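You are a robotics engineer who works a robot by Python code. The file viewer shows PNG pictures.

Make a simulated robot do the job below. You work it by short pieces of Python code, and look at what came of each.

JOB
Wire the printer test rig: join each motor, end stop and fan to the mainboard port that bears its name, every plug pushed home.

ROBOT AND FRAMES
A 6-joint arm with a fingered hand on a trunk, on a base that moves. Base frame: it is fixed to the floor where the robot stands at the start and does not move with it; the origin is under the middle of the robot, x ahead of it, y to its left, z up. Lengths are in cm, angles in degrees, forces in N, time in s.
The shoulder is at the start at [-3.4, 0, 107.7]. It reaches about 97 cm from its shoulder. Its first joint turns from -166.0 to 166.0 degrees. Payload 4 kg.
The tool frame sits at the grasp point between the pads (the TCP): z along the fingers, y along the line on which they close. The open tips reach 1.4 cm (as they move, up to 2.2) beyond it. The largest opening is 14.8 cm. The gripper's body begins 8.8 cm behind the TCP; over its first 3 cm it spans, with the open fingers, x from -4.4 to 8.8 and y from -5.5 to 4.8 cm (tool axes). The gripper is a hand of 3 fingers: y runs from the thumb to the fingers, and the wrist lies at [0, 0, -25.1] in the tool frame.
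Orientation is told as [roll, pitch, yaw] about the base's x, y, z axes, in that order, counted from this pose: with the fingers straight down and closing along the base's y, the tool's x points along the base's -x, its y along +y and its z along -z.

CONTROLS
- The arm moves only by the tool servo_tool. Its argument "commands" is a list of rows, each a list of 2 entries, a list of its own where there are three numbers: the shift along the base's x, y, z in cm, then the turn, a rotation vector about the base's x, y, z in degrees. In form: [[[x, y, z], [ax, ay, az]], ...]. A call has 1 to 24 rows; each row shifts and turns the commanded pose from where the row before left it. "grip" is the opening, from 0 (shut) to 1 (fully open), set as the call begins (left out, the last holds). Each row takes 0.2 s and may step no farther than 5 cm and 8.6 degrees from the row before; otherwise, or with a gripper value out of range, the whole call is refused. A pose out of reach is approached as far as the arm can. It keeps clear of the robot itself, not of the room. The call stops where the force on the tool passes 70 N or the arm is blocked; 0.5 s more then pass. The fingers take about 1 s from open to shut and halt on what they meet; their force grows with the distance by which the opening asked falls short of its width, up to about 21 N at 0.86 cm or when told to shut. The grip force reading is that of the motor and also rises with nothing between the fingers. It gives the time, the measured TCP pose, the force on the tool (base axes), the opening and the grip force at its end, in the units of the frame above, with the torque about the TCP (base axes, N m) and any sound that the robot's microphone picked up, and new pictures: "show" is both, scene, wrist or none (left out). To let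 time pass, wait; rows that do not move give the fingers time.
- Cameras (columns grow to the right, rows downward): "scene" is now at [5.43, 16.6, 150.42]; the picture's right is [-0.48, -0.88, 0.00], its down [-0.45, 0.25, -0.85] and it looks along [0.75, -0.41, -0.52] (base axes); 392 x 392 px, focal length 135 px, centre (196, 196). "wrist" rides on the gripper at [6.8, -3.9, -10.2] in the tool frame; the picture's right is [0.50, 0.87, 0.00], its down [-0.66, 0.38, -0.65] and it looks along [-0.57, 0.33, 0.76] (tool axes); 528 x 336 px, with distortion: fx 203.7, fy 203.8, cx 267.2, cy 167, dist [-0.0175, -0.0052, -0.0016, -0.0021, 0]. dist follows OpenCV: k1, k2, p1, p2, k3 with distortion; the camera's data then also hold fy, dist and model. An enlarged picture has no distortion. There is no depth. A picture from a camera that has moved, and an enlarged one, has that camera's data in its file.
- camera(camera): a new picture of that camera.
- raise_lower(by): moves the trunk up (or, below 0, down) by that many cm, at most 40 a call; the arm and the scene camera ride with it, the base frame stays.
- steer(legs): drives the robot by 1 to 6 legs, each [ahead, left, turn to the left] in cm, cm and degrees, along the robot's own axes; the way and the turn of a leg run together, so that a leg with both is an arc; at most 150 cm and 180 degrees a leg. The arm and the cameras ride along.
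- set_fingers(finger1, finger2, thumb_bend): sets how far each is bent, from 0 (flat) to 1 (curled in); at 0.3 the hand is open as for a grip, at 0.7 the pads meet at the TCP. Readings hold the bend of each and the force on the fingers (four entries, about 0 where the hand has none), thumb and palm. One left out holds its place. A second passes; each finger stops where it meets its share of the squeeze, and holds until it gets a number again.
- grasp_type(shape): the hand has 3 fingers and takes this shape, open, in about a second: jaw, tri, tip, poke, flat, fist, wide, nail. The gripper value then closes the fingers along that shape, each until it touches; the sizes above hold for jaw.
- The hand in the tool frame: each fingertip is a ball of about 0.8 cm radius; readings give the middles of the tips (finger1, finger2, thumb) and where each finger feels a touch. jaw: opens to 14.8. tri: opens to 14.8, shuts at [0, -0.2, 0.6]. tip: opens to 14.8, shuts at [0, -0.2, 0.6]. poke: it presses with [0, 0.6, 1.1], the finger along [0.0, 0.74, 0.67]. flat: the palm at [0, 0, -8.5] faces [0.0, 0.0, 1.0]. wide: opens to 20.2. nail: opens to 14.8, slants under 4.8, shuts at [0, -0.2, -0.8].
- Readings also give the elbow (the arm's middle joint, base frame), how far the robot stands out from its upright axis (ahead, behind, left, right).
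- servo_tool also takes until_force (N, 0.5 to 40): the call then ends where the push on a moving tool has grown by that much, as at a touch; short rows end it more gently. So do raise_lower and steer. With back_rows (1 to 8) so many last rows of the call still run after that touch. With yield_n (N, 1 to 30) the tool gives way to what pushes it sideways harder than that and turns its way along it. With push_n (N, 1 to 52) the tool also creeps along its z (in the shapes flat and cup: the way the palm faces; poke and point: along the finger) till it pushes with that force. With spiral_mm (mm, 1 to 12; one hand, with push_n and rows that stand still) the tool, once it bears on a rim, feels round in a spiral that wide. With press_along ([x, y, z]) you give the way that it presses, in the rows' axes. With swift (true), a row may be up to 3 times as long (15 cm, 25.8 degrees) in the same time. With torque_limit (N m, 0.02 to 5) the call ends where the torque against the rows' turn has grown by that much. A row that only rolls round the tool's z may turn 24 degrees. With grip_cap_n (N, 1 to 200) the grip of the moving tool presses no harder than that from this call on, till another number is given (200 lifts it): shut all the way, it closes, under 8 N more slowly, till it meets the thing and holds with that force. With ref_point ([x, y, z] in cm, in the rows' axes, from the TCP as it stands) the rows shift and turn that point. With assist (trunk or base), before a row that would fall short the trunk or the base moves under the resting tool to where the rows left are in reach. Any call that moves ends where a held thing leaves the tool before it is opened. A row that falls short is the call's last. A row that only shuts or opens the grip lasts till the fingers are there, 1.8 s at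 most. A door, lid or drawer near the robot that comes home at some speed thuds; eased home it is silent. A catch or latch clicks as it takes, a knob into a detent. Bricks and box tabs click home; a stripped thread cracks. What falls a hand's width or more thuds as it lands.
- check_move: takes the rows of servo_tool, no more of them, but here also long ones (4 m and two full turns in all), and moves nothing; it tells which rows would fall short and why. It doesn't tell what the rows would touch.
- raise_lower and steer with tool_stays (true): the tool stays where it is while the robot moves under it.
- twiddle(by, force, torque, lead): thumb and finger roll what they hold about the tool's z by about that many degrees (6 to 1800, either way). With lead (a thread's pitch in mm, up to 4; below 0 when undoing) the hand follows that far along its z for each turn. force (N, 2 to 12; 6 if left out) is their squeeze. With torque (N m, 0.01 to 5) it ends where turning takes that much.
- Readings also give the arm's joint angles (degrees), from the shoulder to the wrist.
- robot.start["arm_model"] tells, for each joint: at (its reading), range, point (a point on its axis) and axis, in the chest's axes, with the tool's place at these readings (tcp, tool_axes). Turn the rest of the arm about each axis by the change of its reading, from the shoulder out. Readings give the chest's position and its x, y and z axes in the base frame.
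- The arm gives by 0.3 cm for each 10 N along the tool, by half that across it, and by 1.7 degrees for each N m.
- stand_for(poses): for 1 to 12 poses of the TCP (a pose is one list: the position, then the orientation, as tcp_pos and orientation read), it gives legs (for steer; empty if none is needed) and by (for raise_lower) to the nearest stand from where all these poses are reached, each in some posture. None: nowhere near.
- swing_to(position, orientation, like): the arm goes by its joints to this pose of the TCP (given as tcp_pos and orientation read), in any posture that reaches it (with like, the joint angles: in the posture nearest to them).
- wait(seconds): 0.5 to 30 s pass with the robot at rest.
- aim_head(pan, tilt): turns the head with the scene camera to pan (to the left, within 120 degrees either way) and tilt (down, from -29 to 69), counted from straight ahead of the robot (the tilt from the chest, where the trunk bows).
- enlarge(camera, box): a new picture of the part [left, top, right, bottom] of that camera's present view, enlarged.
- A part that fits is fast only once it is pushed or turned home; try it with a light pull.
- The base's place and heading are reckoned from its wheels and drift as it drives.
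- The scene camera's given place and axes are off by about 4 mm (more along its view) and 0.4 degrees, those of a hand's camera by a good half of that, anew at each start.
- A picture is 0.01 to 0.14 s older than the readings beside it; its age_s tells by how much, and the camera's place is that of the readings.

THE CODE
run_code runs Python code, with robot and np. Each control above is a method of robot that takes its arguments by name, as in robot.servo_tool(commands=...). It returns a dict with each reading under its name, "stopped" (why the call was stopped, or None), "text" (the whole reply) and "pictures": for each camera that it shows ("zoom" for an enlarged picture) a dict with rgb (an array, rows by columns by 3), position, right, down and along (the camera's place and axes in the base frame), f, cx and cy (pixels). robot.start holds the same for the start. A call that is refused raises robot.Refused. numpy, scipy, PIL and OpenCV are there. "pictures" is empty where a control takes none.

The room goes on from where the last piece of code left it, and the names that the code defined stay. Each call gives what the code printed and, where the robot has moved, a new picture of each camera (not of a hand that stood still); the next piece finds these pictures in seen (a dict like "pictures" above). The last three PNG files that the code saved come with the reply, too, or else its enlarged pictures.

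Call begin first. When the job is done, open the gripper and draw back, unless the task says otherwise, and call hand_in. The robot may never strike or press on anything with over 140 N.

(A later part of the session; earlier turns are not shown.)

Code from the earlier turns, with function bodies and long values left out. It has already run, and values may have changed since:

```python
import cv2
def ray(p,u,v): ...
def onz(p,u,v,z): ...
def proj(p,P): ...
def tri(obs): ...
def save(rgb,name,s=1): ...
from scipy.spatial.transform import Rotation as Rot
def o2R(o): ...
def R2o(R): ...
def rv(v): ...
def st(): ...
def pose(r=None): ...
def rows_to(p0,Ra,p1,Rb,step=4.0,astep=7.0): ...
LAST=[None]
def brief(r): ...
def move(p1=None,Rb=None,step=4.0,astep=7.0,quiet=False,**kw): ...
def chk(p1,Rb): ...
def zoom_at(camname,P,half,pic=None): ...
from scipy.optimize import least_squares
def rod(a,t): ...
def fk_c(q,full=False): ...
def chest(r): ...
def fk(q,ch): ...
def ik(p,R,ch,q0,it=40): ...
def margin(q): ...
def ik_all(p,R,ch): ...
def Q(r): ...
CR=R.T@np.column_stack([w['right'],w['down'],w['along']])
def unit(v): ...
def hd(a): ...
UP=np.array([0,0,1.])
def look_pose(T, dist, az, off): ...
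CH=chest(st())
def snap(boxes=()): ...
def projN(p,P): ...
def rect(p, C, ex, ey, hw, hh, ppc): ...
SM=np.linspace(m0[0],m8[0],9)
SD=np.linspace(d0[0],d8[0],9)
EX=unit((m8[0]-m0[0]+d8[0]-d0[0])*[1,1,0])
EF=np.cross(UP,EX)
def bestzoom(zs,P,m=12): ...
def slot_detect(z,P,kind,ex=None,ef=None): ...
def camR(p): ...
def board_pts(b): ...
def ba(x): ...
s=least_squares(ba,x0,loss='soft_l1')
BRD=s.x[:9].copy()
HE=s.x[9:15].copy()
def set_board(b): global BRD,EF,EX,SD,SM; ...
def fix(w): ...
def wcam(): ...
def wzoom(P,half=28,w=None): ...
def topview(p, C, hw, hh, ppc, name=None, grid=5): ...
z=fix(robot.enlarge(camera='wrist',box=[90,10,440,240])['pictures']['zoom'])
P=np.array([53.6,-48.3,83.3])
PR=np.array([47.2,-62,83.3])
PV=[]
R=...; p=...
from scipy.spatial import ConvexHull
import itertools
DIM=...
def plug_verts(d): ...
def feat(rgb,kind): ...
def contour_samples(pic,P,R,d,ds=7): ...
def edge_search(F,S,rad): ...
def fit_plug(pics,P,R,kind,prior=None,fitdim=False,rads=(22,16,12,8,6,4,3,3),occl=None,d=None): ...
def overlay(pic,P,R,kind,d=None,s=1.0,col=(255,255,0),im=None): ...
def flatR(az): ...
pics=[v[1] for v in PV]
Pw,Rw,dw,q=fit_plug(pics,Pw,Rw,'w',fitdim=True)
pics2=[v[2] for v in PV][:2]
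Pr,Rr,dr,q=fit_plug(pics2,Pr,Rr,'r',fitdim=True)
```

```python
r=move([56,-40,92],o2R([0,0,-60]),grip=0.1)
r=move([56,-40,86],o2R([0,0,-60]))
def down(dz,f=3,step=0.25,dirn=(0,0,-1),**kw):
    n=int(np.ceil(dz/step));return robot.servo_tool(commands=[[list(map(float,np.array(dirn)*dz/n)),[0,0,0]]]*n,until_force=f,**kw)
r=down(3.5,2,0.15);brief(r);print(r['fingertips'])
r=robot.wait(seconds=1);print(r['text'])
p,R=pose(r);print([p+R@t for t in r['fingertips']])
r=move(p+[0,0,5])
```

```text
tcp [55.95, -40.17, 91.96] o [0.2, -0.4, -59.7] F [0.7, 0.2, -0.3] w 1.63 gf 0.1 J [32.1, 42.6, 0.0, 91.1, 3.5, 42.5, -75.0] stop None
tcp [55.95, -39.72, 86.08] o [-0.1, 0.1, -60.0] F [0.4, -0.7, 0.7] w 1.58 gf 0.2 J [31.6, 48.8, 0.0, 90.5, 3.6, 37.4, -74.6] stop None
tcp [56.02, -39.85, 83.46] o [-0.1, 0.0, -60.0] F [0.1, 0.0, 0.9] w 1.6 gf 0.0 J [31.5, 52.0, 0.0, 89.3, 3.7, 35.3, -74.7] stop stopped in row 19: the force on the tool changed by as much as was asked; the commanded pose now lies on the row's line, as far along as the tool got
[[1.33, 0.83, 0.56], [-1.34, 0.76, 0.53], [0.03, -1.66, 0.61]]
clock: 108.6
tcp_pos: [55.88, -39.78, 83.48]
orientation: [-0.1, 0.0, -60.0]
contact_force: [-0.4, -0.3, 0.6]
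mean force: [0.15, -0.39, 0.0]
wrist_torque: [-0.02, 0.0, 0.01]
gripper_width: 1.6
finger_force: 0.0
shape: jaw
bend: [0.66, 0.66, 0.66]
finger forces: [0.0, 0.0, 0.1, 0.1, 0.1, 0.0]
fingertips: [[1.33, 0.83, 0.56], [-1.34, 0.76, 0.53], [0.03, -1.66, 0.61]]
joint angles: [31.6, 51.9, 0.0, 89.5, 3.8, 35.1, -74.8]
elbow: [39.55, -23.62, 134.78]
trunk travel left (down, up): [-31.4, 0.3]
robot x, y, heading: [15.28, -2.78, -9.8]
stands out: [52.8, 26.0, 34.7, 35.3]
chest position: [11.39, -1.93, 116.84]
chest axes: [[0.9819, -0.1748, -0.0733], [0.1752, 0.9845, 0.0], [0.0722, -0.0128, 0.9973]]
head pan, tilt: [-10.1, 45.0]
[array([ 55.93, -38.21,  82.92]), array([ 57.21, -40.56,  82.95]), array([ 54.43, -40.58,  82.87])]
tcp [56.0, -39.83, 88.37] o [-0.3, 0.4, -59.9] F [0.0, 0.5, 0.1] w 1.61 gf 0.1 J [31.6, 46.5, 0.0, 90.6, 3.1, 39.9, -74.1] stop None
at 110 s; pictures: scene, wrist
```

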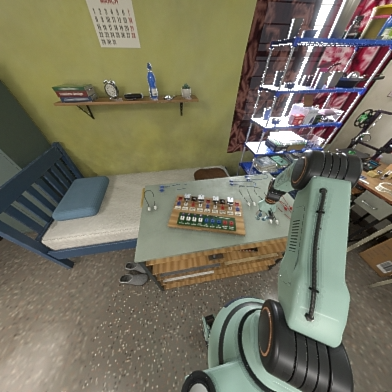

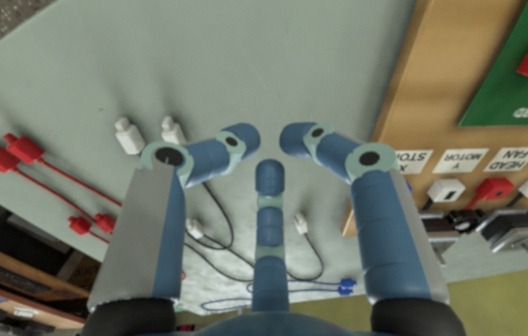

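```python
TZ=82.15
for k,th in (('w',1.05),('r',0.55),('b',0.8)):DIM[k]=np.array([2.22,1.25,1.55,0.15,0.82,0.53,th])
def flat_prior(zc,sz=0.1):
    return lambda P,R: np.array([(P[2]-zc)/sz,R[2,0]/0.01,R[2,1]/0.01])
def joint(pics,P,az,kind):
    fits=[fit_plug([p],P,flatR(az),kind,prior=flat_prior(83.1,0.02),rads=(30,30,22,16,12,8,5,3)) for p in pics]
    for f in fits:print(f[0],np.degrees(np.arctan2(f[1][1,0],f[1][0,0])),f[3])
    Pm=np.mean([f[0] for f in fits],0);pp=[]
    for p,f in zip(pics,fits):
        p=dict(p);p['position']=p['position']+Pm-f[0];pp.append(p)
    o=fit_plug(pp,Pm,fits[0][1],kind,prior=flat_prior(83.1,0.02),fitdim=True,rads=(6,5,4,3,3,3));print(o);return pp,o
pp,o=joint(pics,Pw,155,'w');pp2,o2=joint(pics2,Pr,170,'r')
save(np.vstack([np.hstack([overlay(a,o[0],o[1],'w',o[2]),overlay(b,o2[0],o2[1],'r',o2[2])]) for a,b in zip(pp,pp2)]),'a.png')
def pinchR(az,th):
    # plug lying flat with nose along az; tool leans th degrees back over the cord; thumb on the nose/top side
    a=hd(az);t=np.radians(th);z=a*np.sin(t)-UP*np.cos(t);y=-(a*np.cos(t)+UP*np.sin(t))
    return np.column_stack([np.cross(y,z),y,z])
CH=chest(st())
for P in ([53,-42,83.5],[60,-5,83.5],[68,15,83.5]):
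  for az in range(-180,180,30):
    print(P,az,[q.round() for q in ik_all(P,pinchR(az,60),CH) if margin(q)>0][:2])
```

```text
[ 52.85 -47.65  83.11] 154.28753147022042 [(33.0, 66, 66)]
[ 52.66 -47.52  83.1 ] 151.70442707099872 [(46.0, 56, 56)]
[ 52.56 -47.59  83.1 ] 156.2417021749668 [(46.0, 74, 77)]
(array([ 52.64, -47.57,  83.11]), array([[-0.9 , -0.44,  0.03],
       [ 0.44, -0.9 ,  0.02],
       [ 0.01,  0.03,  1.  ]]), array([2.3 , 1.3 , 1.62, 0.23, 0.78, 0.56, 1.01]), [(52.0, 63, 63), (39.0, 60, 60), (44.0, 76, 76)])
[ 46.39 -61.63  83.1 ] 171.81850879838387 [(32.0, 59, 63)]
[ 46.2  -61.44  83.1 ] 170.52392394406485 [(43.0, 79, 81)]
(array([ 46.24, -61.52,  83.12]), array([[-0.98, -0.17,  0.  ],
       [ 0.17, -0.98,  0.  ],
       [ 0.  ,  0.  ,  1.  ]]), array([2.32, 1.29, 1.39, 0.2 , 0.76, 0.54, 0.38]), [(49.0, 63, 63), (63.0, 82, 84)])
[53, -42, 83.5] -180 []
[53, -42, 83.5] -150 [array([ 16.,  77.,  55., -45.,  88., -36.]), array([ 16.,  77.,  55., 135., -88., 144.])]
[53, -42, 83.5] -120 [array([ 12.,  65.,  87., -70.,  65., -26.]), array([ 12.,  65.,  87., 110., -65., 154.])]
[53, -42, 83.5] -90 [array([  14.,   59.,  111., -111.,   57.,   -6.])]
[53, -42, 83.5] -60 [array([  26.,   58.,  124., -158.,   65.,    5.])]
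[53, -42, 83.5] -30 [array([ 44.,  59., 124., 156.,  67.,   0.])]
[53, -42, 83.5] 0 [array([ 55.,  61., 110., 111.,  61.,   9.]), array([  55.,   61.,  110.,  -69.,  -61., -171.])]
[53, -42, 83.5] 30 [array([57., 68., 86., 72., 69., 26.]), array([  57.,   68.,   86., -108.,  -69., -154.])]
[53, -42, 83.5] 60 [array([53., 80., 53., 49., 91., 34.]), array([  53.,   80.,   53., -131.,  -91., -146.])]
[53, -42, 83.5] 90 []
[53, -42, 83.5] 120 []
[53, -42, 83.5] 150 []
[60, -5, 83.5] -180 [array([ -8.,  84.,  39.,  -3., 113.,  -2.])]
[60, -5, 83.5] -150 [array([-17.,  79.,  51., -21., 103., -16.]), array([ -17.,   79.,   51.,  159., -103.,  164.])]
[60, -5, 83.5] -120 [array([-26.,  70.,  73., -39.,  86., -21.]), array([-26.,  70.,  73., 141., -86., 159.])]
[60, -5, 83.5] -90 [array([-32.,  63.,  97., -62.,  69., -16.]), array([-32.,  63.,  97., 118., -69., 164.])]
[60, -5, 83.5] -60 [array([-34.,  59., 118., -96.,  62.,   0.])]
[60, -5, 83.5] -30 [array([ -26.,   59.,  135., -139.,   74.,   12.]), array([ -26.,   59.,  135.,   41.,  -74., -168.])]
[60, -5, 83.5] 0 []
[60, -5, 83.5] 30 [array([ 16.,  59., 132., 129.,  70., -12.]), array([ 16.,  59., 132., -51., -70., 168.])]
[60, -5, 83.5] 60 [array([ 21.,  59., 114.,  87.,  62.,   4.])]
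[60, -5, 83.5] 90 [array([17., 64., 92., 55., 72., 18.]), array([  17.,   64.,   92., -125.,  -72., -162.])]
[60, -5, 83.5] 120 [array([10., 72., 68., 34., 89., 21.]), array([  10.,   72.,   68., -146.,  -89., -159.])]
[60, -5, 83.5] 150 [array([  2.,  80.,  47.,  16., 106.,  14.]), array([   2.,   80.,   47., -164., -106., -166.])]
[68, 15, 83.5] -180 []
[68, 15, 83.5] -150 []
[68, 15, 83.5] -120 []
[68, 15, 83.5] -90 [array([-45.,  83.,  44., -47.,  95., -37.]), array([-45.,  83.,  44., 133., -95., 143.])]
[68, 15, 83.5] -60 [array([-49.,  69.,  81., -69.,  70., -28.]), array([-49.,  69.,  81., 111., -70., 152.])]
[68, 15, 83.5] -30 [array([ -48.,   61.,  106., -107.,   60.,  -12.]), array([-48.,  61., 106.,  73., -60., 168.])]
[68, 15, 83.5] 0 [array([ -37.,   59.,  122., -152.,   65.,   -1.])]
[68, 15, 83.5] 30 [array([-20.,  58., 123., 162.,  64.,  -3.])]
[68, 15, 83.5] 60 [array([ -8.,  59., 110., 114.,  57.,   6.])]
[68, 15, 83.5] 90 [array([-5., 65., 87., 73., 64., 27.]), array([  -5.,   65.,   87., -107.,  -64., -153.])]
[68, 15, 83.5] 120 [array([  -9.,   78.,   53., -133.,  -87., -143.]), array([-9., 78., 53., 47., 87., 37.])]
[68, 15, 83.5] 150 []
at 110 s; pictures: scene, wrist, a.png
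```

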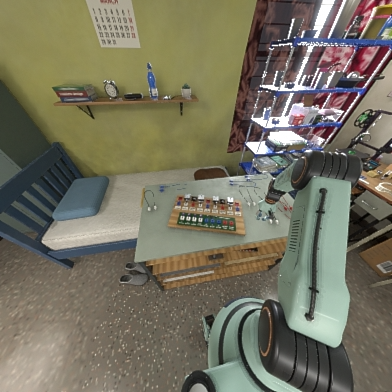

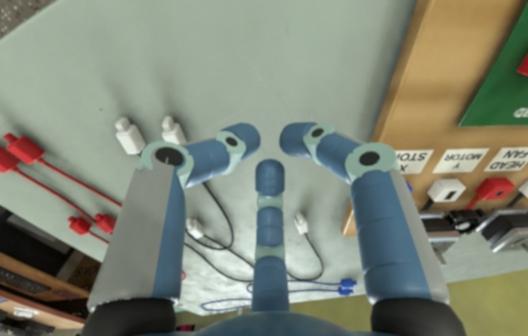

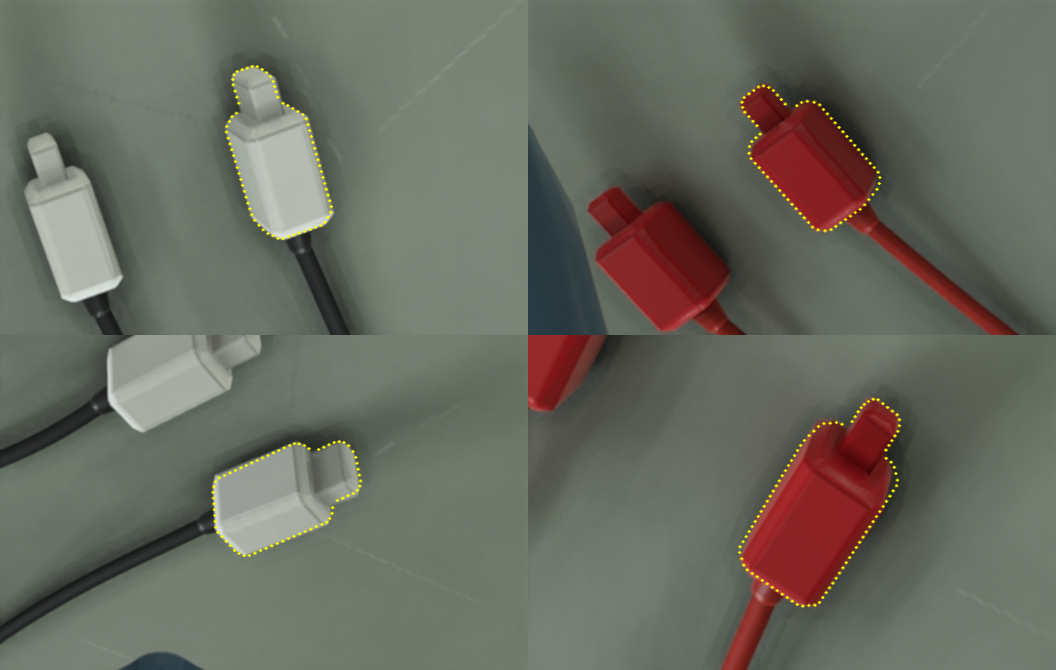

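```python
def joint2(pp,o,kind):
    P,R,d,_=o
    for it in range(4):
        qq=[]
        for p in pp:
            dirv=unit(P-p['position'])
            pr=lambda Pn,Rn: np.r_[(Pn-P)@dirv/0.01,Rot.from_matrix(Rn@R.T).as_rotvec(degrees=True)/0.05]
            f=fit_plug([p],P,R,kind,prior=pr,rads=(5,3),d=d);p=dict(p);p['position']=p['position']+P-f[0];qq.append(p)
        pp=qq;P,R,d,q=fit_plug(pp,P,R,kind,fitdim=True,rads=(5,4,3),d=d)
    print(P,R,d,q);return pp,(P,R,d,q)
pp,o=joint2(pp,o,'w');pp2,o2=joint2(pp2,o2,'r')
save(np.hstack([overlay(a,o[0],o[1],'w',o[2],2)[100:550,250:750] for a in pp]),'a.png')
```

```text
[ 52.67 -47.57  83.15] [[-0.89 -0.44  0.11]
 [ 0.45 -0.89  0.06]
 [ 0.07  0.1   0.99]] [2.25 1.23 1.62 0.17 0.81 0.52 1.09] [(63.0, 64, 64), (58.0, 58, 58), (73.0, 73, 73)]
[ 46.3  -61.54  83.09] [[-0.98 -0.19  0.08]
 [ 0.2  -0.97  0.13]
 [ 0.05  0.14  0.99]] [2.24 1.23 1.61 0.18 0.81 0.52 0.49] [(60.0, 64, 64), (72.0, 79, 79)]
at 110 s; pictures: a.png
```

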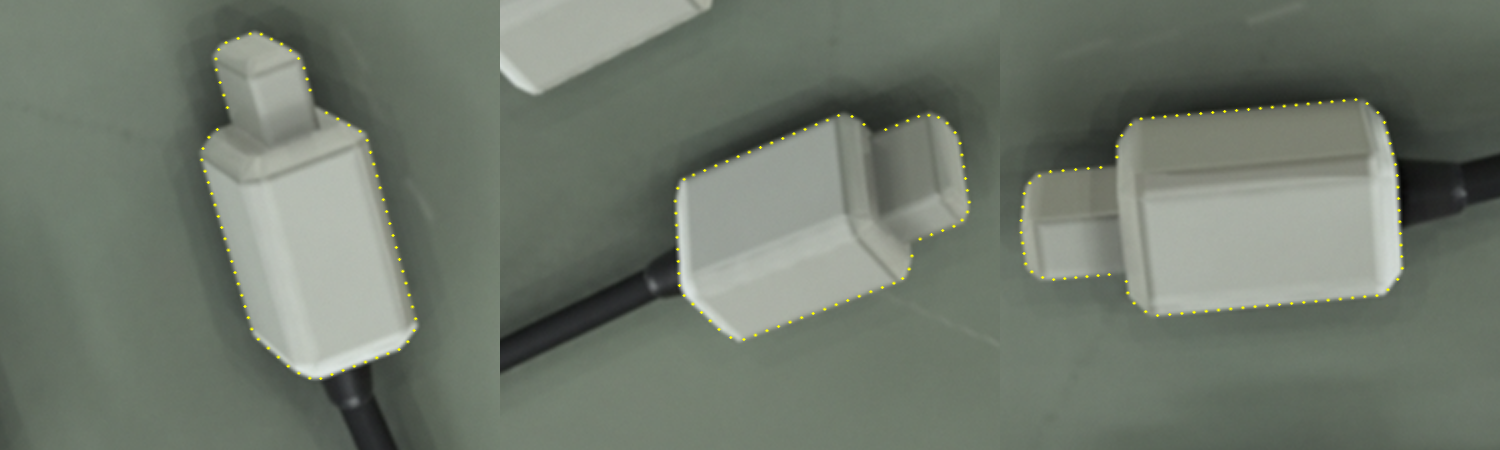

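```python
for k,th in (('w',1.1),('r',0.5),('b',0.8)):DIM[k]=np.array([2.22,1.21,1.6,0.17,0.8,0.51,th])
CMD=[None,None]
def rdiff(Ra,Rb): return Rot.from_matrix(Ra@Rb.T).as_rotvec(degrees=True)
def upd(r,gain=0.35):
    p,R=pose(r)
    if CMD[0] is None or r['stopped'] or np.linalg.norm(p-CMD[0])>0.5 or np.linalg.norm(rdiff(R,CMD[1]))>1.5: CMD[:]=[p,R]
    else: CMD[:]=[CMD[0]+gain*(p-CMD[0]),rv(gain*rdiff(R,CMD[1]))@CMD[1]]
    LAST[0]=r
def run(rows,gain=0.35,**kw):
    while rows:
        part=rows[:24];rows=rows[24:]
        r=robot.servo_tool(commands=part,**kw)
        if CMD[0] is not None:
            for d,w in part: CMD[:]=[CMD[0]+np.array(d),rv(w)@CMD[1]]
        upd(r,gain if not rows else 0)
        if r['stopped']:break
    return r
def move(p1=None,Rb=None,step=4.0,astep=7.0,quiet=True,**kw):
    if CMD[0] is None: upd(st())
    p0,Ra=CMD
    r=run(rows_to(p0,Ra,p0 if p1 is None else p1,Ra if Rb is None else Rb,step,astep),**kw)
    if not quiet or (r['stopped'] and 'until_force' not in kw): brief(r)
    return r
def rel(d,w=(0,0,0),step=4.0,**kw): return move(CMD[0]+np.array(d,float),rv(w)@CMD[1],step=step,**kw)
def down(dz,f=3,step=0.2,dirn=(0,0,-1),**kw):
    n=int(np.ceil(dz/step));return run([[list(map(float,np.array(dirn)*dz/n)),[0,0,0]]]*n,until_force=f,**kw)
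PINCH=np.array([0,0.81,0.6])
upd(st())
Pw,Rw=o[0],o[1]
azw=np.degrees(np.arctan2(Rw[1,0],Rw[0,0]))
G=Pw+Rw@[-1.5,0,0];G[2]=TZ+0.9
R=pinchR(azw,0);print(azw,G,ik_all(G-R@PINCH,R,CH))
r=move(G-R@PINCH+[0,0,5],R,grip=0.22,quiet=False)
r=move(G-R@PINCH+[0,0,2.2],R,quiet=False);print(r['fingertips'],r['bend'])
w=wcam();z=wzoom(G,50,w)
f=fit_plug([z],Pw,Rw,'w',prior=lambda P,R:np.array([(P[2]-83.1)/0.05]),rads=(16,12,8,5,3));print(f)
im=overlay(z,f[0],f[1],'w',s=2)
p,R=pose(r)
for t in r['fingertips']:
    u,v=proj(z,p+R@t)*2;cv2.circle(im,(int(u),int(v)),int(2*z['f']*0.8/np.linalg.norm(p+R@t-z['position'])),(255,0,0),1)
save(im,'a.png')
```

```text
153.46812411093532 [ 54.01 -48.24  83.05] [array([ 39.02,  56.4 ,  79.21,   4.01,  41.19, -25.53]), array([  39.02,   56.4 ,   79.21, -175.99,  -41.19,  154.47])]
tcp [53.27, -47.98, 88.8] o [0.2, -0.2, -116.6] F [0.9, -0.2, -0.2] w 3.36 gf 0.1 J [39.2, 50.8, 0.0, 81.1, 3.6, 44.7, -25.1] stop None
tcp [53.2, -47.73, 85.93] o [0.0, -0.2, -116.5] F [0.3, -0.3, -0.3] w 3.36 gf 0.0 J [39.0, 53.6, 0.0, 80.7, 3.6, 42.4, -25.2] stop None
[[2.08, 1.13, 0.56], [-2.13, 1.2, 0.54], [-0.03, -2.42, 0.71]] [0.61, 0.62, 0.61]
(array([ 52.55, -47.67,  83.15]), array([[-0.91, -0.42,  0.05],
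       [ 0.42, -0.91,  0.05],
       [ 0.02,  0.07,  1.  ]]), array([2.22, 1.21, 1.6 , 0.17, 0.8 , 0.51, 1.1 ]), [(45.0, 53, 53)])
at 114 s; pictures: scene, wrist, a.png
```

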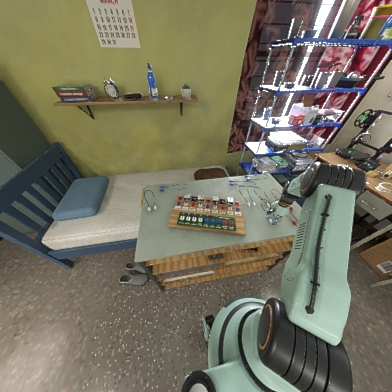

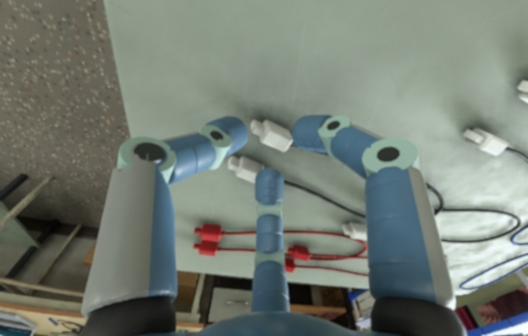

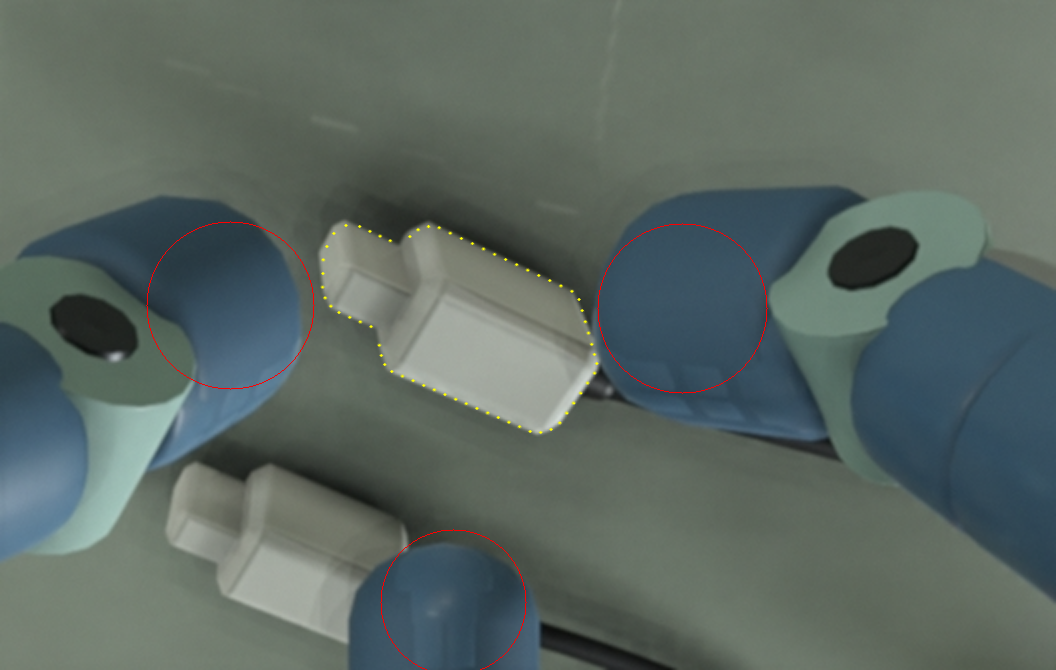

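```python
Pw,Rw=f[0],f[1]
azw=np.degrees(np.arctan2(Rw[1,0],Rw[0,0]))
G=Pw+Rw@[-1.5,0,0];G[2]=TZ+0.95
R=pinchR(azw,0)
r=move(G-R@PINCH+[0,0,2.2],R,grip=0.18)
r=down(2.2,2.5,0.25);brief(r);print(r['fingertips'])
r=robot.set_fingers(finger1=0.8,finger2=0.8);print(r['text'])
z=wzoom(G,50);save(z['rgb'],'a.png',1.5)
r=rel([0,0,3],step=0.8);print(r['fingertips'],r['finger forces'])
z=wzoom(G+[0,0,3],50);save(z['rgb'],'b.png',1.5)
```

```text
tcp [53.18, -48.07, 83.74] o [0.0, -0.2, -115.0] F [-0.7, 0.6, -0.2] w 2.67 gf 0.1 J [39.0, 56.3, 0.0, 79.4, 3.7, 41.0, -26.8] stop None
[[1.76, 1.15, 0.62], [-1.76, 1.04, 0.55], [-0.05, -2.06, 0.59]]
clock: 117.8
tcp_pos: [53.17, -48.06, 83.74]
orientation: [0.0, -0.2, -115.0]
contact_force: [0.8, -0.5, -0.4]
mean force: [-0.19, 0.01, -0.03]
wrist_torque: [0.0, -0.04, 0.02]
gripper_width: 1.4
finger_force: 10.5
shape: fingers
bend: [0.7, 0.7, 0.63]
finger forces: [9.1, 9.5, 0.1, 0.0, 1.9, 0.0]
fingertips: [[1.1, 0.41, 0.11], [-1.11, 0.44, 0.14], [0.15, -2.25, 0.62]]
touch: [[0.71, 0.48, 0.47], [-0.56, 0.4, 0.32], [-0.04, -1.68, 0.64]]
joint angles: [39.0, 56.3, 0.0, 79.4, 3.7, 41.0, -26.8]
elbow: [37.19, -27.99, 132.49]
trunk travel left (down, up): [-31.4, 0.3]
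robot x, y, heading: [15.28, -2.78, -9.8]
stands out: [51.6, 26.0, 34.7, 43.9]
chest position: [11.39, -1.93, 116.84]
chest axes: [[0.9819, -0.1748, -0.0733], [0.1752, 0.9845, 0.0], [0.0722, -0.0129, 0.9973]]
head pan, tilt: [-10.1, 45.0]
[[1.1, 0.41, 0.11], [-1.11, 0.44, 0.14], [0.15, -2.25, 0.62]] [9.1, 9.4, 0.1, 0.0, 1.7, 0.0]
at 119 s; pictures: scene, wrist, a.png, b.png
```

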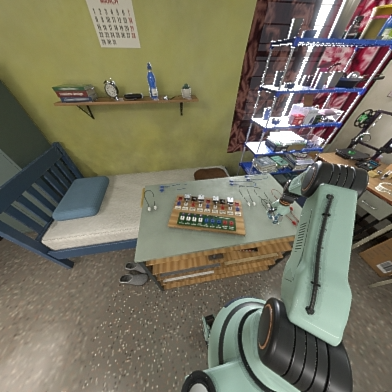

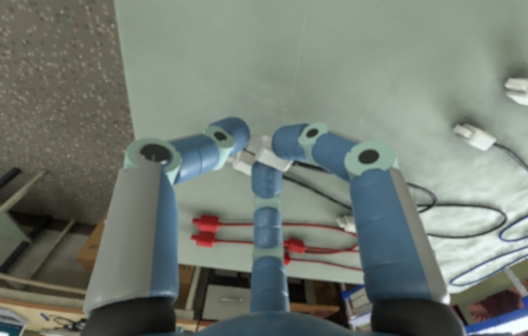

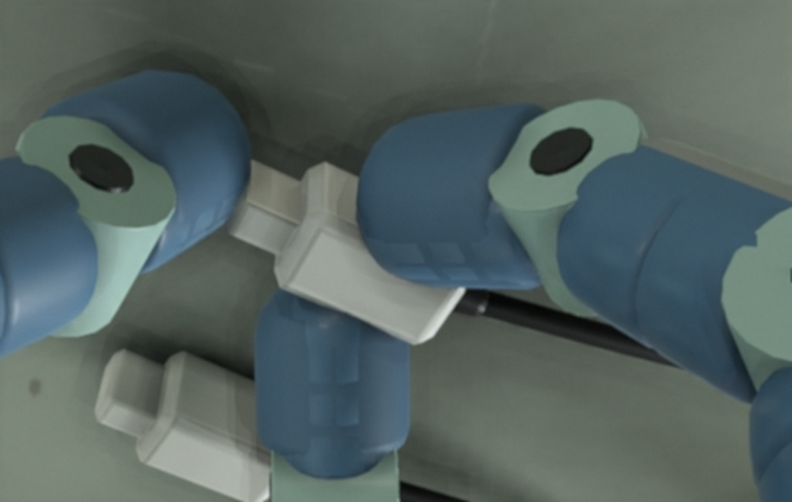

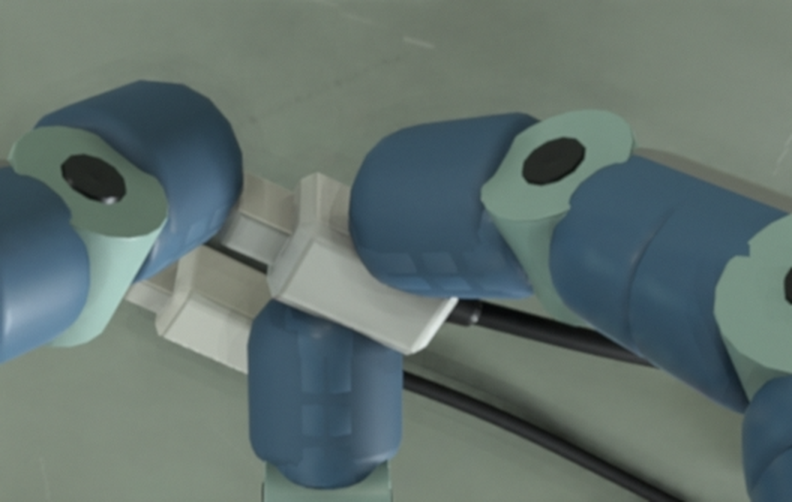

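```python
r=robot.set_fingers(thumb_bend=0.5);print(r['fingertips'],r['finger forces'])
r=rel([0,0,11],step=2);print(r['fingertips'],r['finger forces'],r['contact_force'])
def szoom(P,half=33,name=None,s=2):
    z=zoom_at('scene',P,half)
    if name:save(z['rgb'],name,s)
    return z
szoom([58,-50,90],33,'a.png')
z=wzoom(CMD[0],50);save(z['rgb'],'b.png',1.5)
```

```text
[[1.05, 0.33, 0.2], [-0.94, 0.31, 0.15], [-0.01, -4.67, 0.61]] [8.9, 8.8, 0.0, 0.1, 0.1, 0.1]
[[1.05, 0.33, 0.2], [-0.94, 0.31, 0.15], [-0.01, -4.67, 0.61]] [8.8, 8.8, 0.0, 0.1, 0.1, 0.0] [0.6, -0.4, -0.6]
at 122 s; pictures: scene, wrist, a.png, b.png
```

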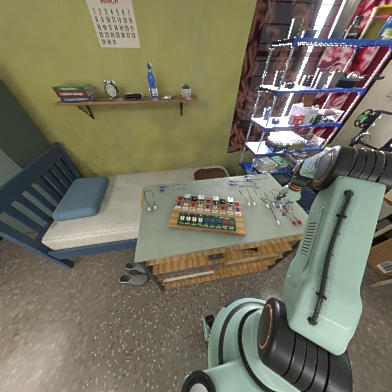

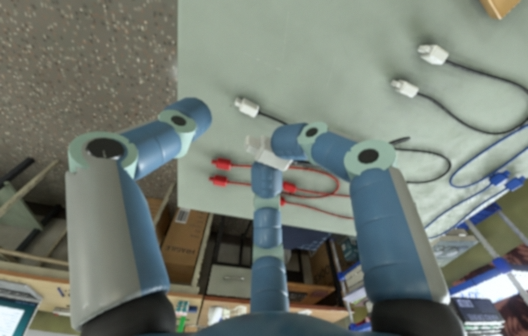

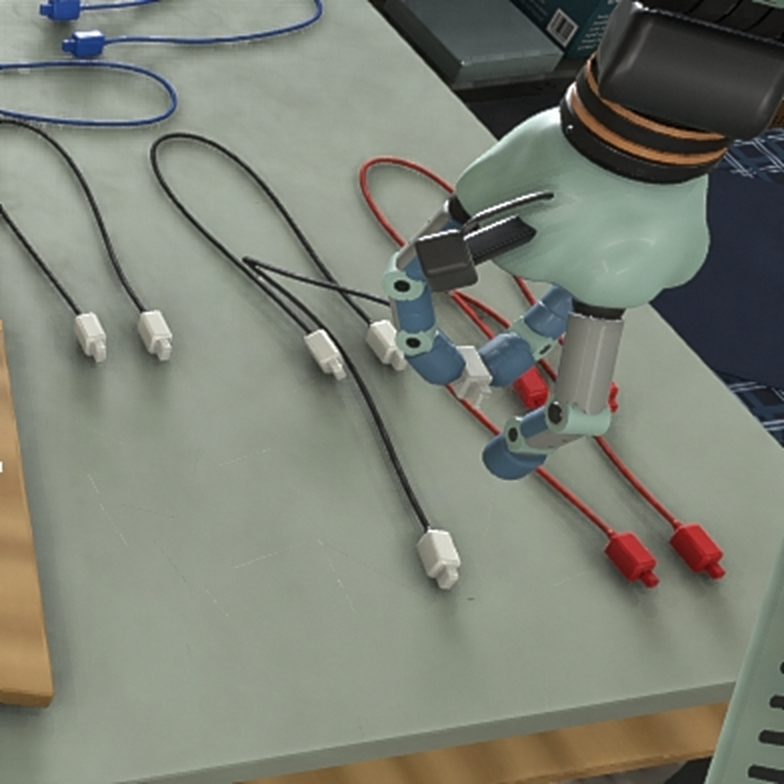

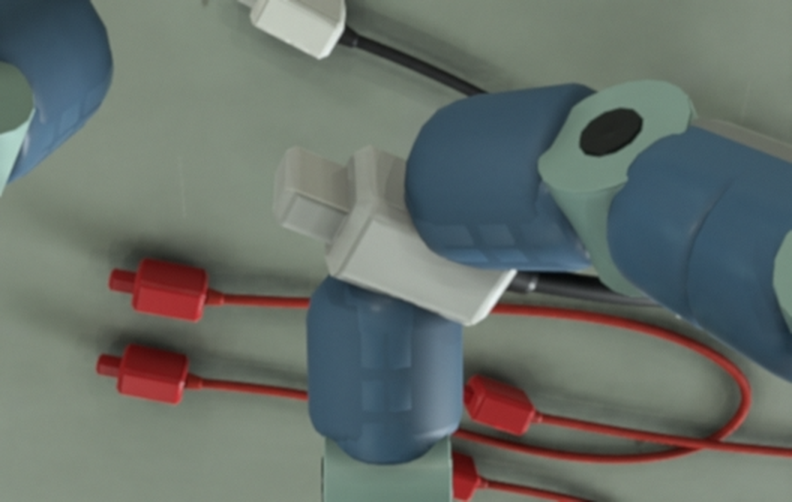

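```python
r=rel([0,3,12],step=2);print(r['fingertips'],r['finger forces'],r['contact_force'])
szoom([58,-47,98],40,'a.png')
r=rel([0,3,10],step=2);print(r['fingertips'],r['finger forces'],r['contact_force'])
szoom([58,-44,102],45,'b.png')
```

```text
[[1.05, 0.33, 0.2], [-0.94, 0.31, 0.15], [-0.01, -4.67, 0.61]] [8.9, 8.8, 0.1, 0.1, 0.1, 0.0] [-0.2, 0.9, -0.9]
[[1.05, 0.33, 0.2], [-0.94, 0.31, 0.15], [-0.01, -4.67, 0.61]] [8.9, 8.9, 0.0, 0.1, 0.0, 0.1] [-0.3, 0.3, 0.4]
at 127 s; pictures: scene, wrist, a.png, b.png
```

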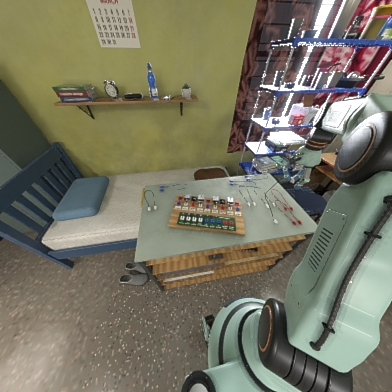

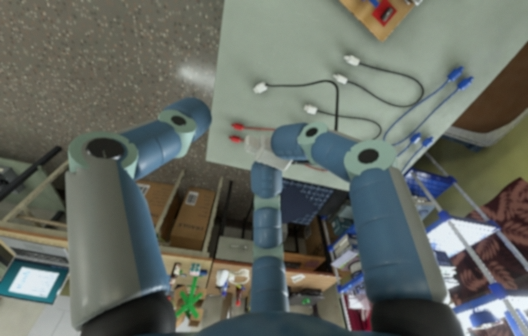

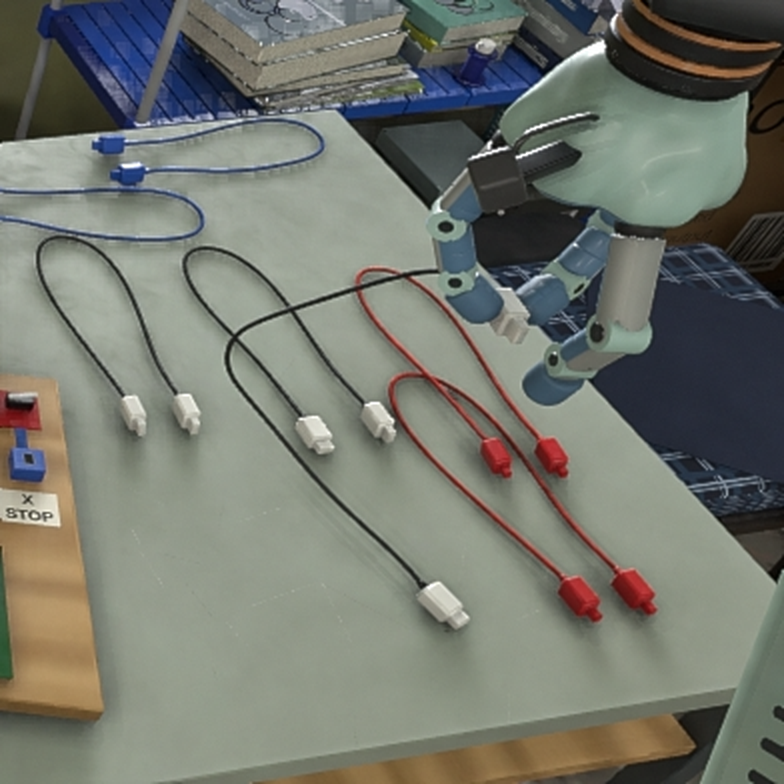

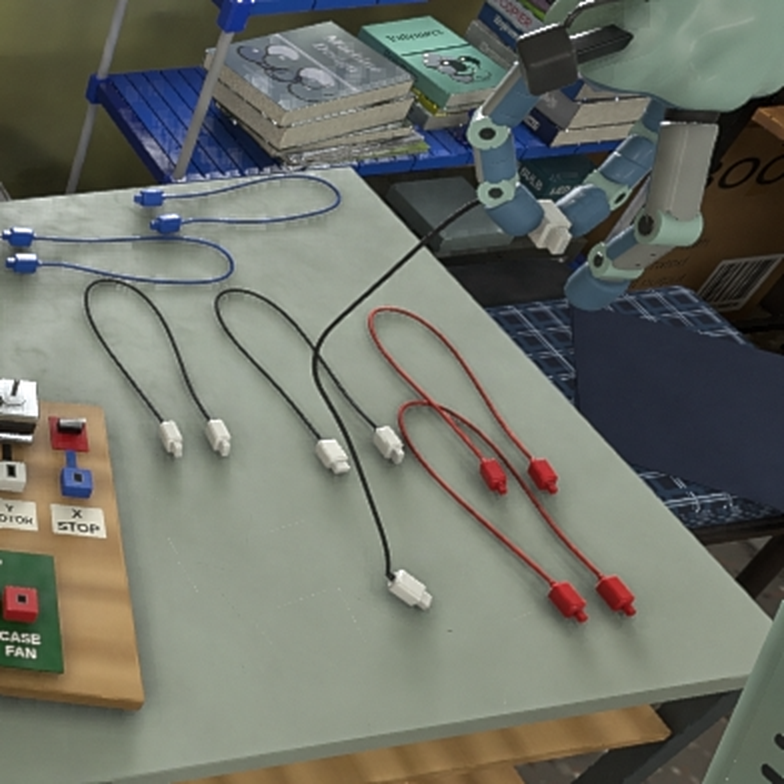

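```python
FDIR=[np.array([.866,.5,0]),np.array([-.866,.5,0]),np.array([0,-1.,0])]
def finger_segs(r):
    out=[]
    for t,dv in zip(r['fingertips'],FDIR):
        t=np.array(t);rad=t@dv
        pip=dv*(4.35+0.55*(rad-1.9)+0.55*(0.6-t[2]))+[0,0,-4.35-0.25*(0.6-t[2])]
        dip=t+0.36*(pip-t)+dv*0.25*(0.6-t[2]);base=dv*2.6+[0,0,-9.4]
        out+=[(t,dip),(dip,pip),(pip,base)]
    return out
def make_occl(r,p,R,rad=1.08):
    pts=np.vstack([np.linspace(a,b,7) for a,b in finger_segs(r)])@R.T+p
    def occl(pic,X):
        c=np.array(pic['position']);d=X-c;L=np.linalg.norm(d,axis=1);d=d/L[:,None]
        v=pts-c;t=d@v.T;dist=np.sqrt(np.maximum((v**2).sum(1)[None]-t**2,0))
        return ((dist<rad)&(t<L[:,None]+0.1)).any(1)
    return occl
CT=np.array([6.8,-3.9,-10.2])
CRn=np.column_stack([[0.5,0.866,0],np.cross(unit([-0.566,0.327,0.757]),[0.5,0.866,0]),unit([-0.566,0.327,0.757])])
def totool(z):
    # the same picture with its camera given in the tool frame
    z=dict(z);z['position']=CT+CRn@HE[:3];Rc=CRn@rv(HE[3:]);z['right'],z['down'],z['along']=Rc.T;return z
def toolpose_from(z):
    pos,Rc=z['raw'];R=Rc@CRn.T;return pos-R@CT,R
def plugR_tool(alpha):
    a=np.array([0,-np.sin(np.radians(alpha)),np.cos(np.radians(alpha))]);c=np.array([0,-np.cos(np.radians(alpha)),-np.sin(np.radians(alpha))])
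    return np.column_stack([a,np.cross(c,a),c])
HELD={}
def inhand(kind,P0,R0_,name='h.png',rads=(22,16,12,8,6,4,3,3),r=None):
    r=r or st();w=wcam();zt=totool(w);u,v=proj(zt,P0-0.6*R0_[:,0]);hw,hh=47,30
    z=fix(robot.enlarge(camera='wrist',box=[int(u-hw),int(v-hh),int(u+hw),int(v+hh)])['pictures']['zoom']);zt=totool(z)
    ft=np.array(r['fingertips']);mid=(ft[0]+ft[1])/2
    pr=lambda P,R: np.array([((P-0.5*DIM[kind][0]*R[:,0])[0]-mid[0])/0.15])
    f=fit_plug([zt],P0,R0_,kind,prior=pr,rads=rads,occl=make_occl(r,np.zeros(3),np.eye(3)))
    P,R=f[0],f[1];HELD.update(P=P,R=R,kind=kind,z=z)
    al=np.degrees(np.arctan2(-R[1,0],R[2,0]))
    print('in hand P',P,'alpha %.1f'%al,'off',rdiff(R,plugR_tool(al)),'pinch in plug',R.T@(mid-P),f[3])
    if name:save(overlay(zt,P,R,kind,s=1.5),name)
    return P,R
print(CRn-CR)
R=pinchR(60,0)
r=move([52,-38,100],pinchR(110,0),step=2.5,astep=5);r=move([52,-36,88],R,step=2.5,astep=5,quiet=False)
inhand('w',np.array([0,-0.7,0.7]),plugR_tool(90),'b.png')
szoom([55,-44,86],33,'a.png');
```

```text
[[-0.  0. -0.]
 [ 0. -0. -0.]
 [ 0. -0. -0.]]
tcp [52.0, -36.12, 87.81] o [-0.3, 0.3, 149.8] F [-0.4, 0.3, 0.1] w 3.63 gf 8.7 J [31.7, 41.4, 0.0, 103.7, 4.9, 31.2, 74.3] stop None
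in hand P [ 0.09 -0.94  0.21] alpha 89.4 off [-0.31 -8.39 -4.23] pinch in plug [-1.25  0.13  0.  ] [(45.0, 68, 108)]
at 133 s; pictures: scene, wrist, b.png, a.png
```

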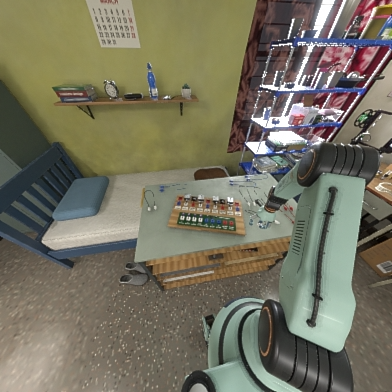

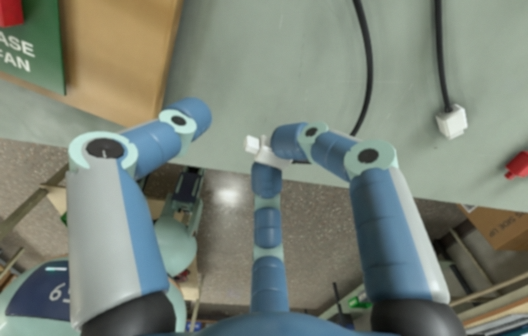

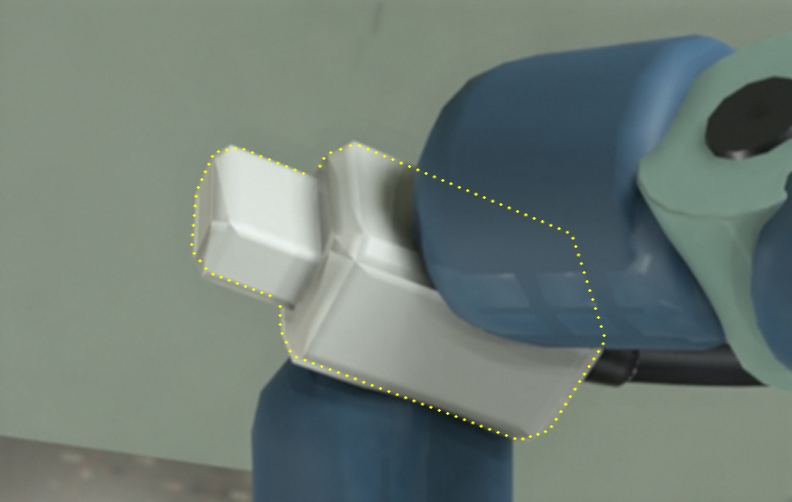

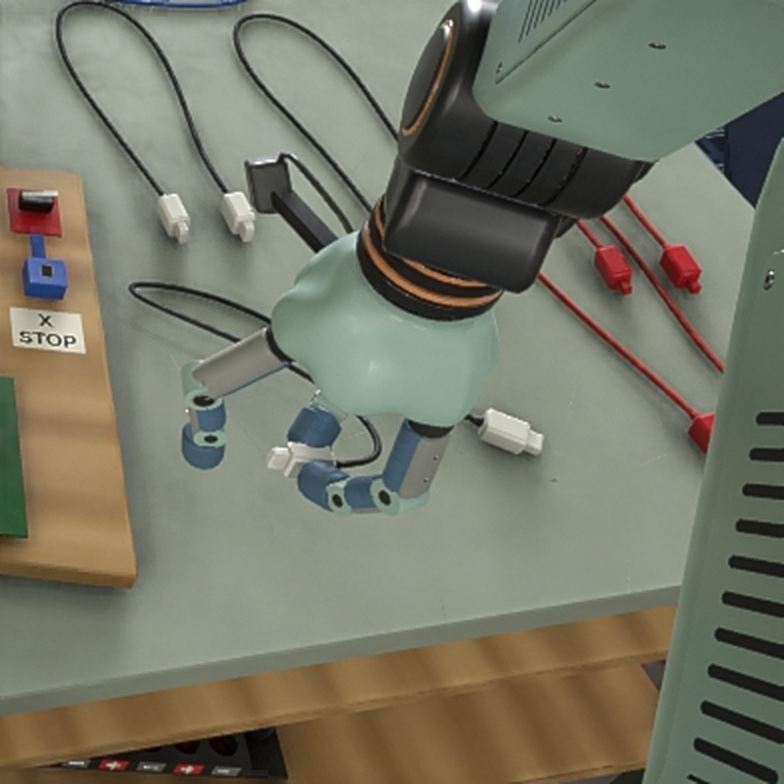

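```python
G=np.array([53,-36,TZ+0.9]);PIN=np.array([0.05,0.32,0.17])
for th in (10,45,60): print(ik_all(G-pinchR(60,th)@PIN,pinchR(60,th),CH)[:1])
R=pinchR(60,12)
r=move(G-R@PIN+[0,0,1.5],R,step=2,astep=4)
r=down(2.5,2,0.15);brief(r);print(CMD[0]+CMD[1]@PIN,r['finger forces'])
def tilt_press(az,th1,th0,pin,f=3,da=4):
    n=int(np.ceil(abs(th1-th0)/da));w=rdiff(pinchR(az,th1),pinchR(az,th0))/n
    r=robot.servo_tool(commands=[[[0,0,0],list(map(float,w))]]*n,push_n=f,press_along=[0,0,-1],ref_point=list(map(float,CMD[1]@pin)))
    CMD[0]=None;upd(r);return r
r=tilt_press(60,35,12,PIN);print(r['text']);print(CMD[0]+CMD[1]@PIN)
inhand('w',PIN+plugR_tool(70)@[1.25,0,0],plugR_tool(70),'b.png')
szoom([53,-38,86],33,'a.png');
```

```text
[array([34.93, 49.09, 98.56, 22.22, 33.53, 55.91])]
[array([47.71, 63.02, 82.35, 46.3 , 66.55, 29.02])]
[array([50.88, 72.15, 72.04, 51.07, 81.99, 26.7 ])]
tcp [53.2, -35.73, 83.51] o [-11.7, 0.1, 149.9] F [-0.4, -0.2, 0.2] w 3.55 gf 9.5 J [35.6, 49.2, 0.0, 98.1, 24.4, 35.0, 53.6] stop stopped in row 11: the force on the tool changed by as much as was asked; the commanded pose now lies on the row's line, as far along as the tool got
[ 53.1  -36.    83.28] [9.1, 9.2, 0.0, 0.0, 0.1, 0.0]
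clock: 138.5
tcp_pos: [52.94, -35.87, 83.54]
orientation: [-35.0, 0.0, 149.8]
contact_force: [-1.0, 0.4, 1.6]
wrist_torque: [-0.02, -0.01, -0.01]
gripper_width: 3.49
finger_force: 9.7
shape: fingers
bend: [0.7, 0.71, 0.49]
finger forces: [9.7, 9.8, 0.1, 0.0, 0.0, 0.1]
fingertips: [[1.18, 0.18, 0.15], [-1.0, 0.34, 0.05], [-0.01, -4.67, 0.61]]
touch: [[0.74, 0.31, 0.45], [-0.49, 0.18, 0.25], -]
joint angles: [44.7, 57.5, 0.0, 88.3, 42.5, 56.4, 32.9]
elbow: [34.94, -30.3, 131.57]
joints allow a turn about the tool's z of: [140.0, -200.0]
trunk travel left (down, up): [-31.4, 0.3]
robot x, y, heading: [15.28, -2.79, -9.8]
stands out: [51.3, 26.0, 34.7, 45.4]
chest position: [11.37, -1.93, 116.84]
chest axes: [[0.9819, -0.1747, -0.0732], [0.1752, 0.9845, 0.0], [0.0721, -0.0129, 0.9973]]
head pan, tilt: [-10.1, 45.0]
[ 52.9  -36.04  83.22]
in hand P [ 0.06 -0.99  0.28] alpha 81.6 off [-0.15 -3.65 -5.43] pinch in plug [-1.22  0.1   0.03] [(62.0, 73, 112)]
at 139 s; pictures: scene, wrist, b.png, a.png
```

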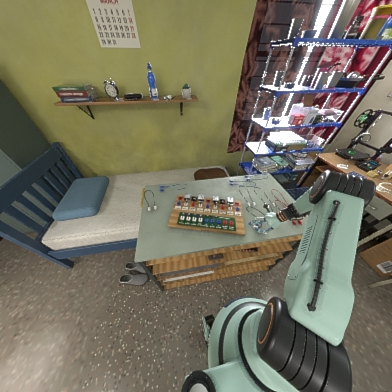

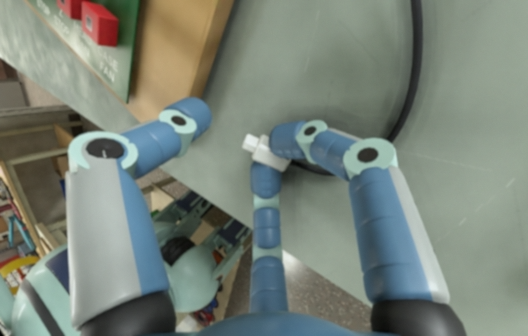

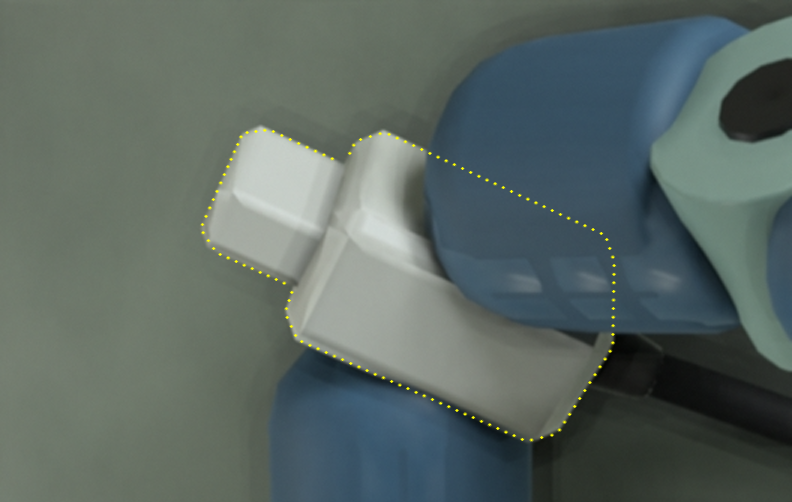

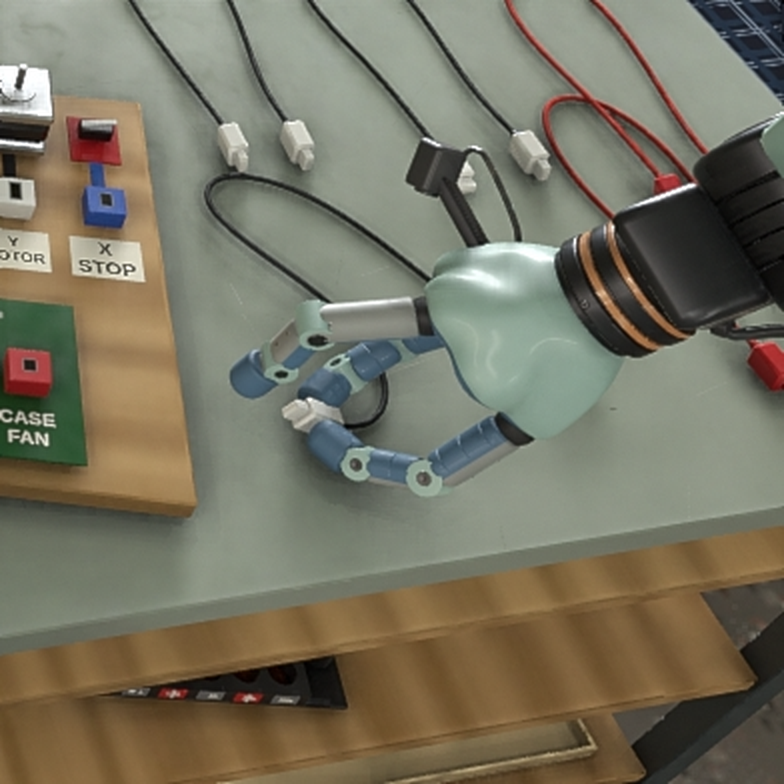

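```python
G=CMD[0]+CMD[1]@PIN
R=pinchR(60,10);r=move(G-R@PIN+[0,0,0.3],R,step=2,astep=4)
r=down(0.6,1.5,0.1);brief(r)
r=robot.set_fingers(finger1=0.62,finger2=0.62);print(r['fingertips'],r['bend'])
r=rel([0,0,3],step=1)
w=wcam();z=wzoom(G,45,w)
def floor_prior(zc): return lambda P,R:np.array([((P-1.1*R[:,0])[2]-zc)/0.06,R[2,0]/0.1])
p,R=toolpose_from(w)
f=fit_plug([z],G+hd(60)*1.25-[0,0,0.2],flatR(60),'w',prior=floor_prior(83.05),rads=(30,30,22,16,12,8,5,3),occl=make_occl(r,p,R));print(f)
save(overlay(z,f[0],f[1],'w',s=1.5),'a.png')
```

```text
tcp [53.14, -35.9, 83.3] o [-9.7, 0.2, 150.1] F [0.3, 1.1, 0.4] w 3.49 gf 9.6 J [34.8, 49.0, 0.0, 98.7, 22.1, 33.2, 56.0] stop stopped in row 6: the force on the tool changed by as much as was asked; the commanded pose now lies on the row's line, as far along as the tool got
[[1.66, 0.85, 0.38], [-1.92, 0.94, 0.38], [-0.01, -4.45, 0.56]] [0.65, 0.63, 0.5]
tcp [53.25, -35.84, 84.65] o [-9.8, 0.2, 150.2] F [0.0, 0.3, 0.0] w 4.56 gf 0.0 J [34.9, 47.4, 0.0, 99.0, 21.4, 34.4, 56.7] stop stopped in row 3: the held thing left the tool; the commanded pose is now the measured one
(array([ 53.06, -35.43,  83.05]), array([[ 0.9 , -0.41, -0.17],
       [ 0.44,  0.83,  0.34],
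       [ 0.  , -0.38,  0.92]]), array([2.22, 1.21, 1.6 , 0.17, 0.8 , 0.51, 1.1 ]), [(6.0, 7, 61)])
at 145 s; pictures: scene, wrist, a.png
```

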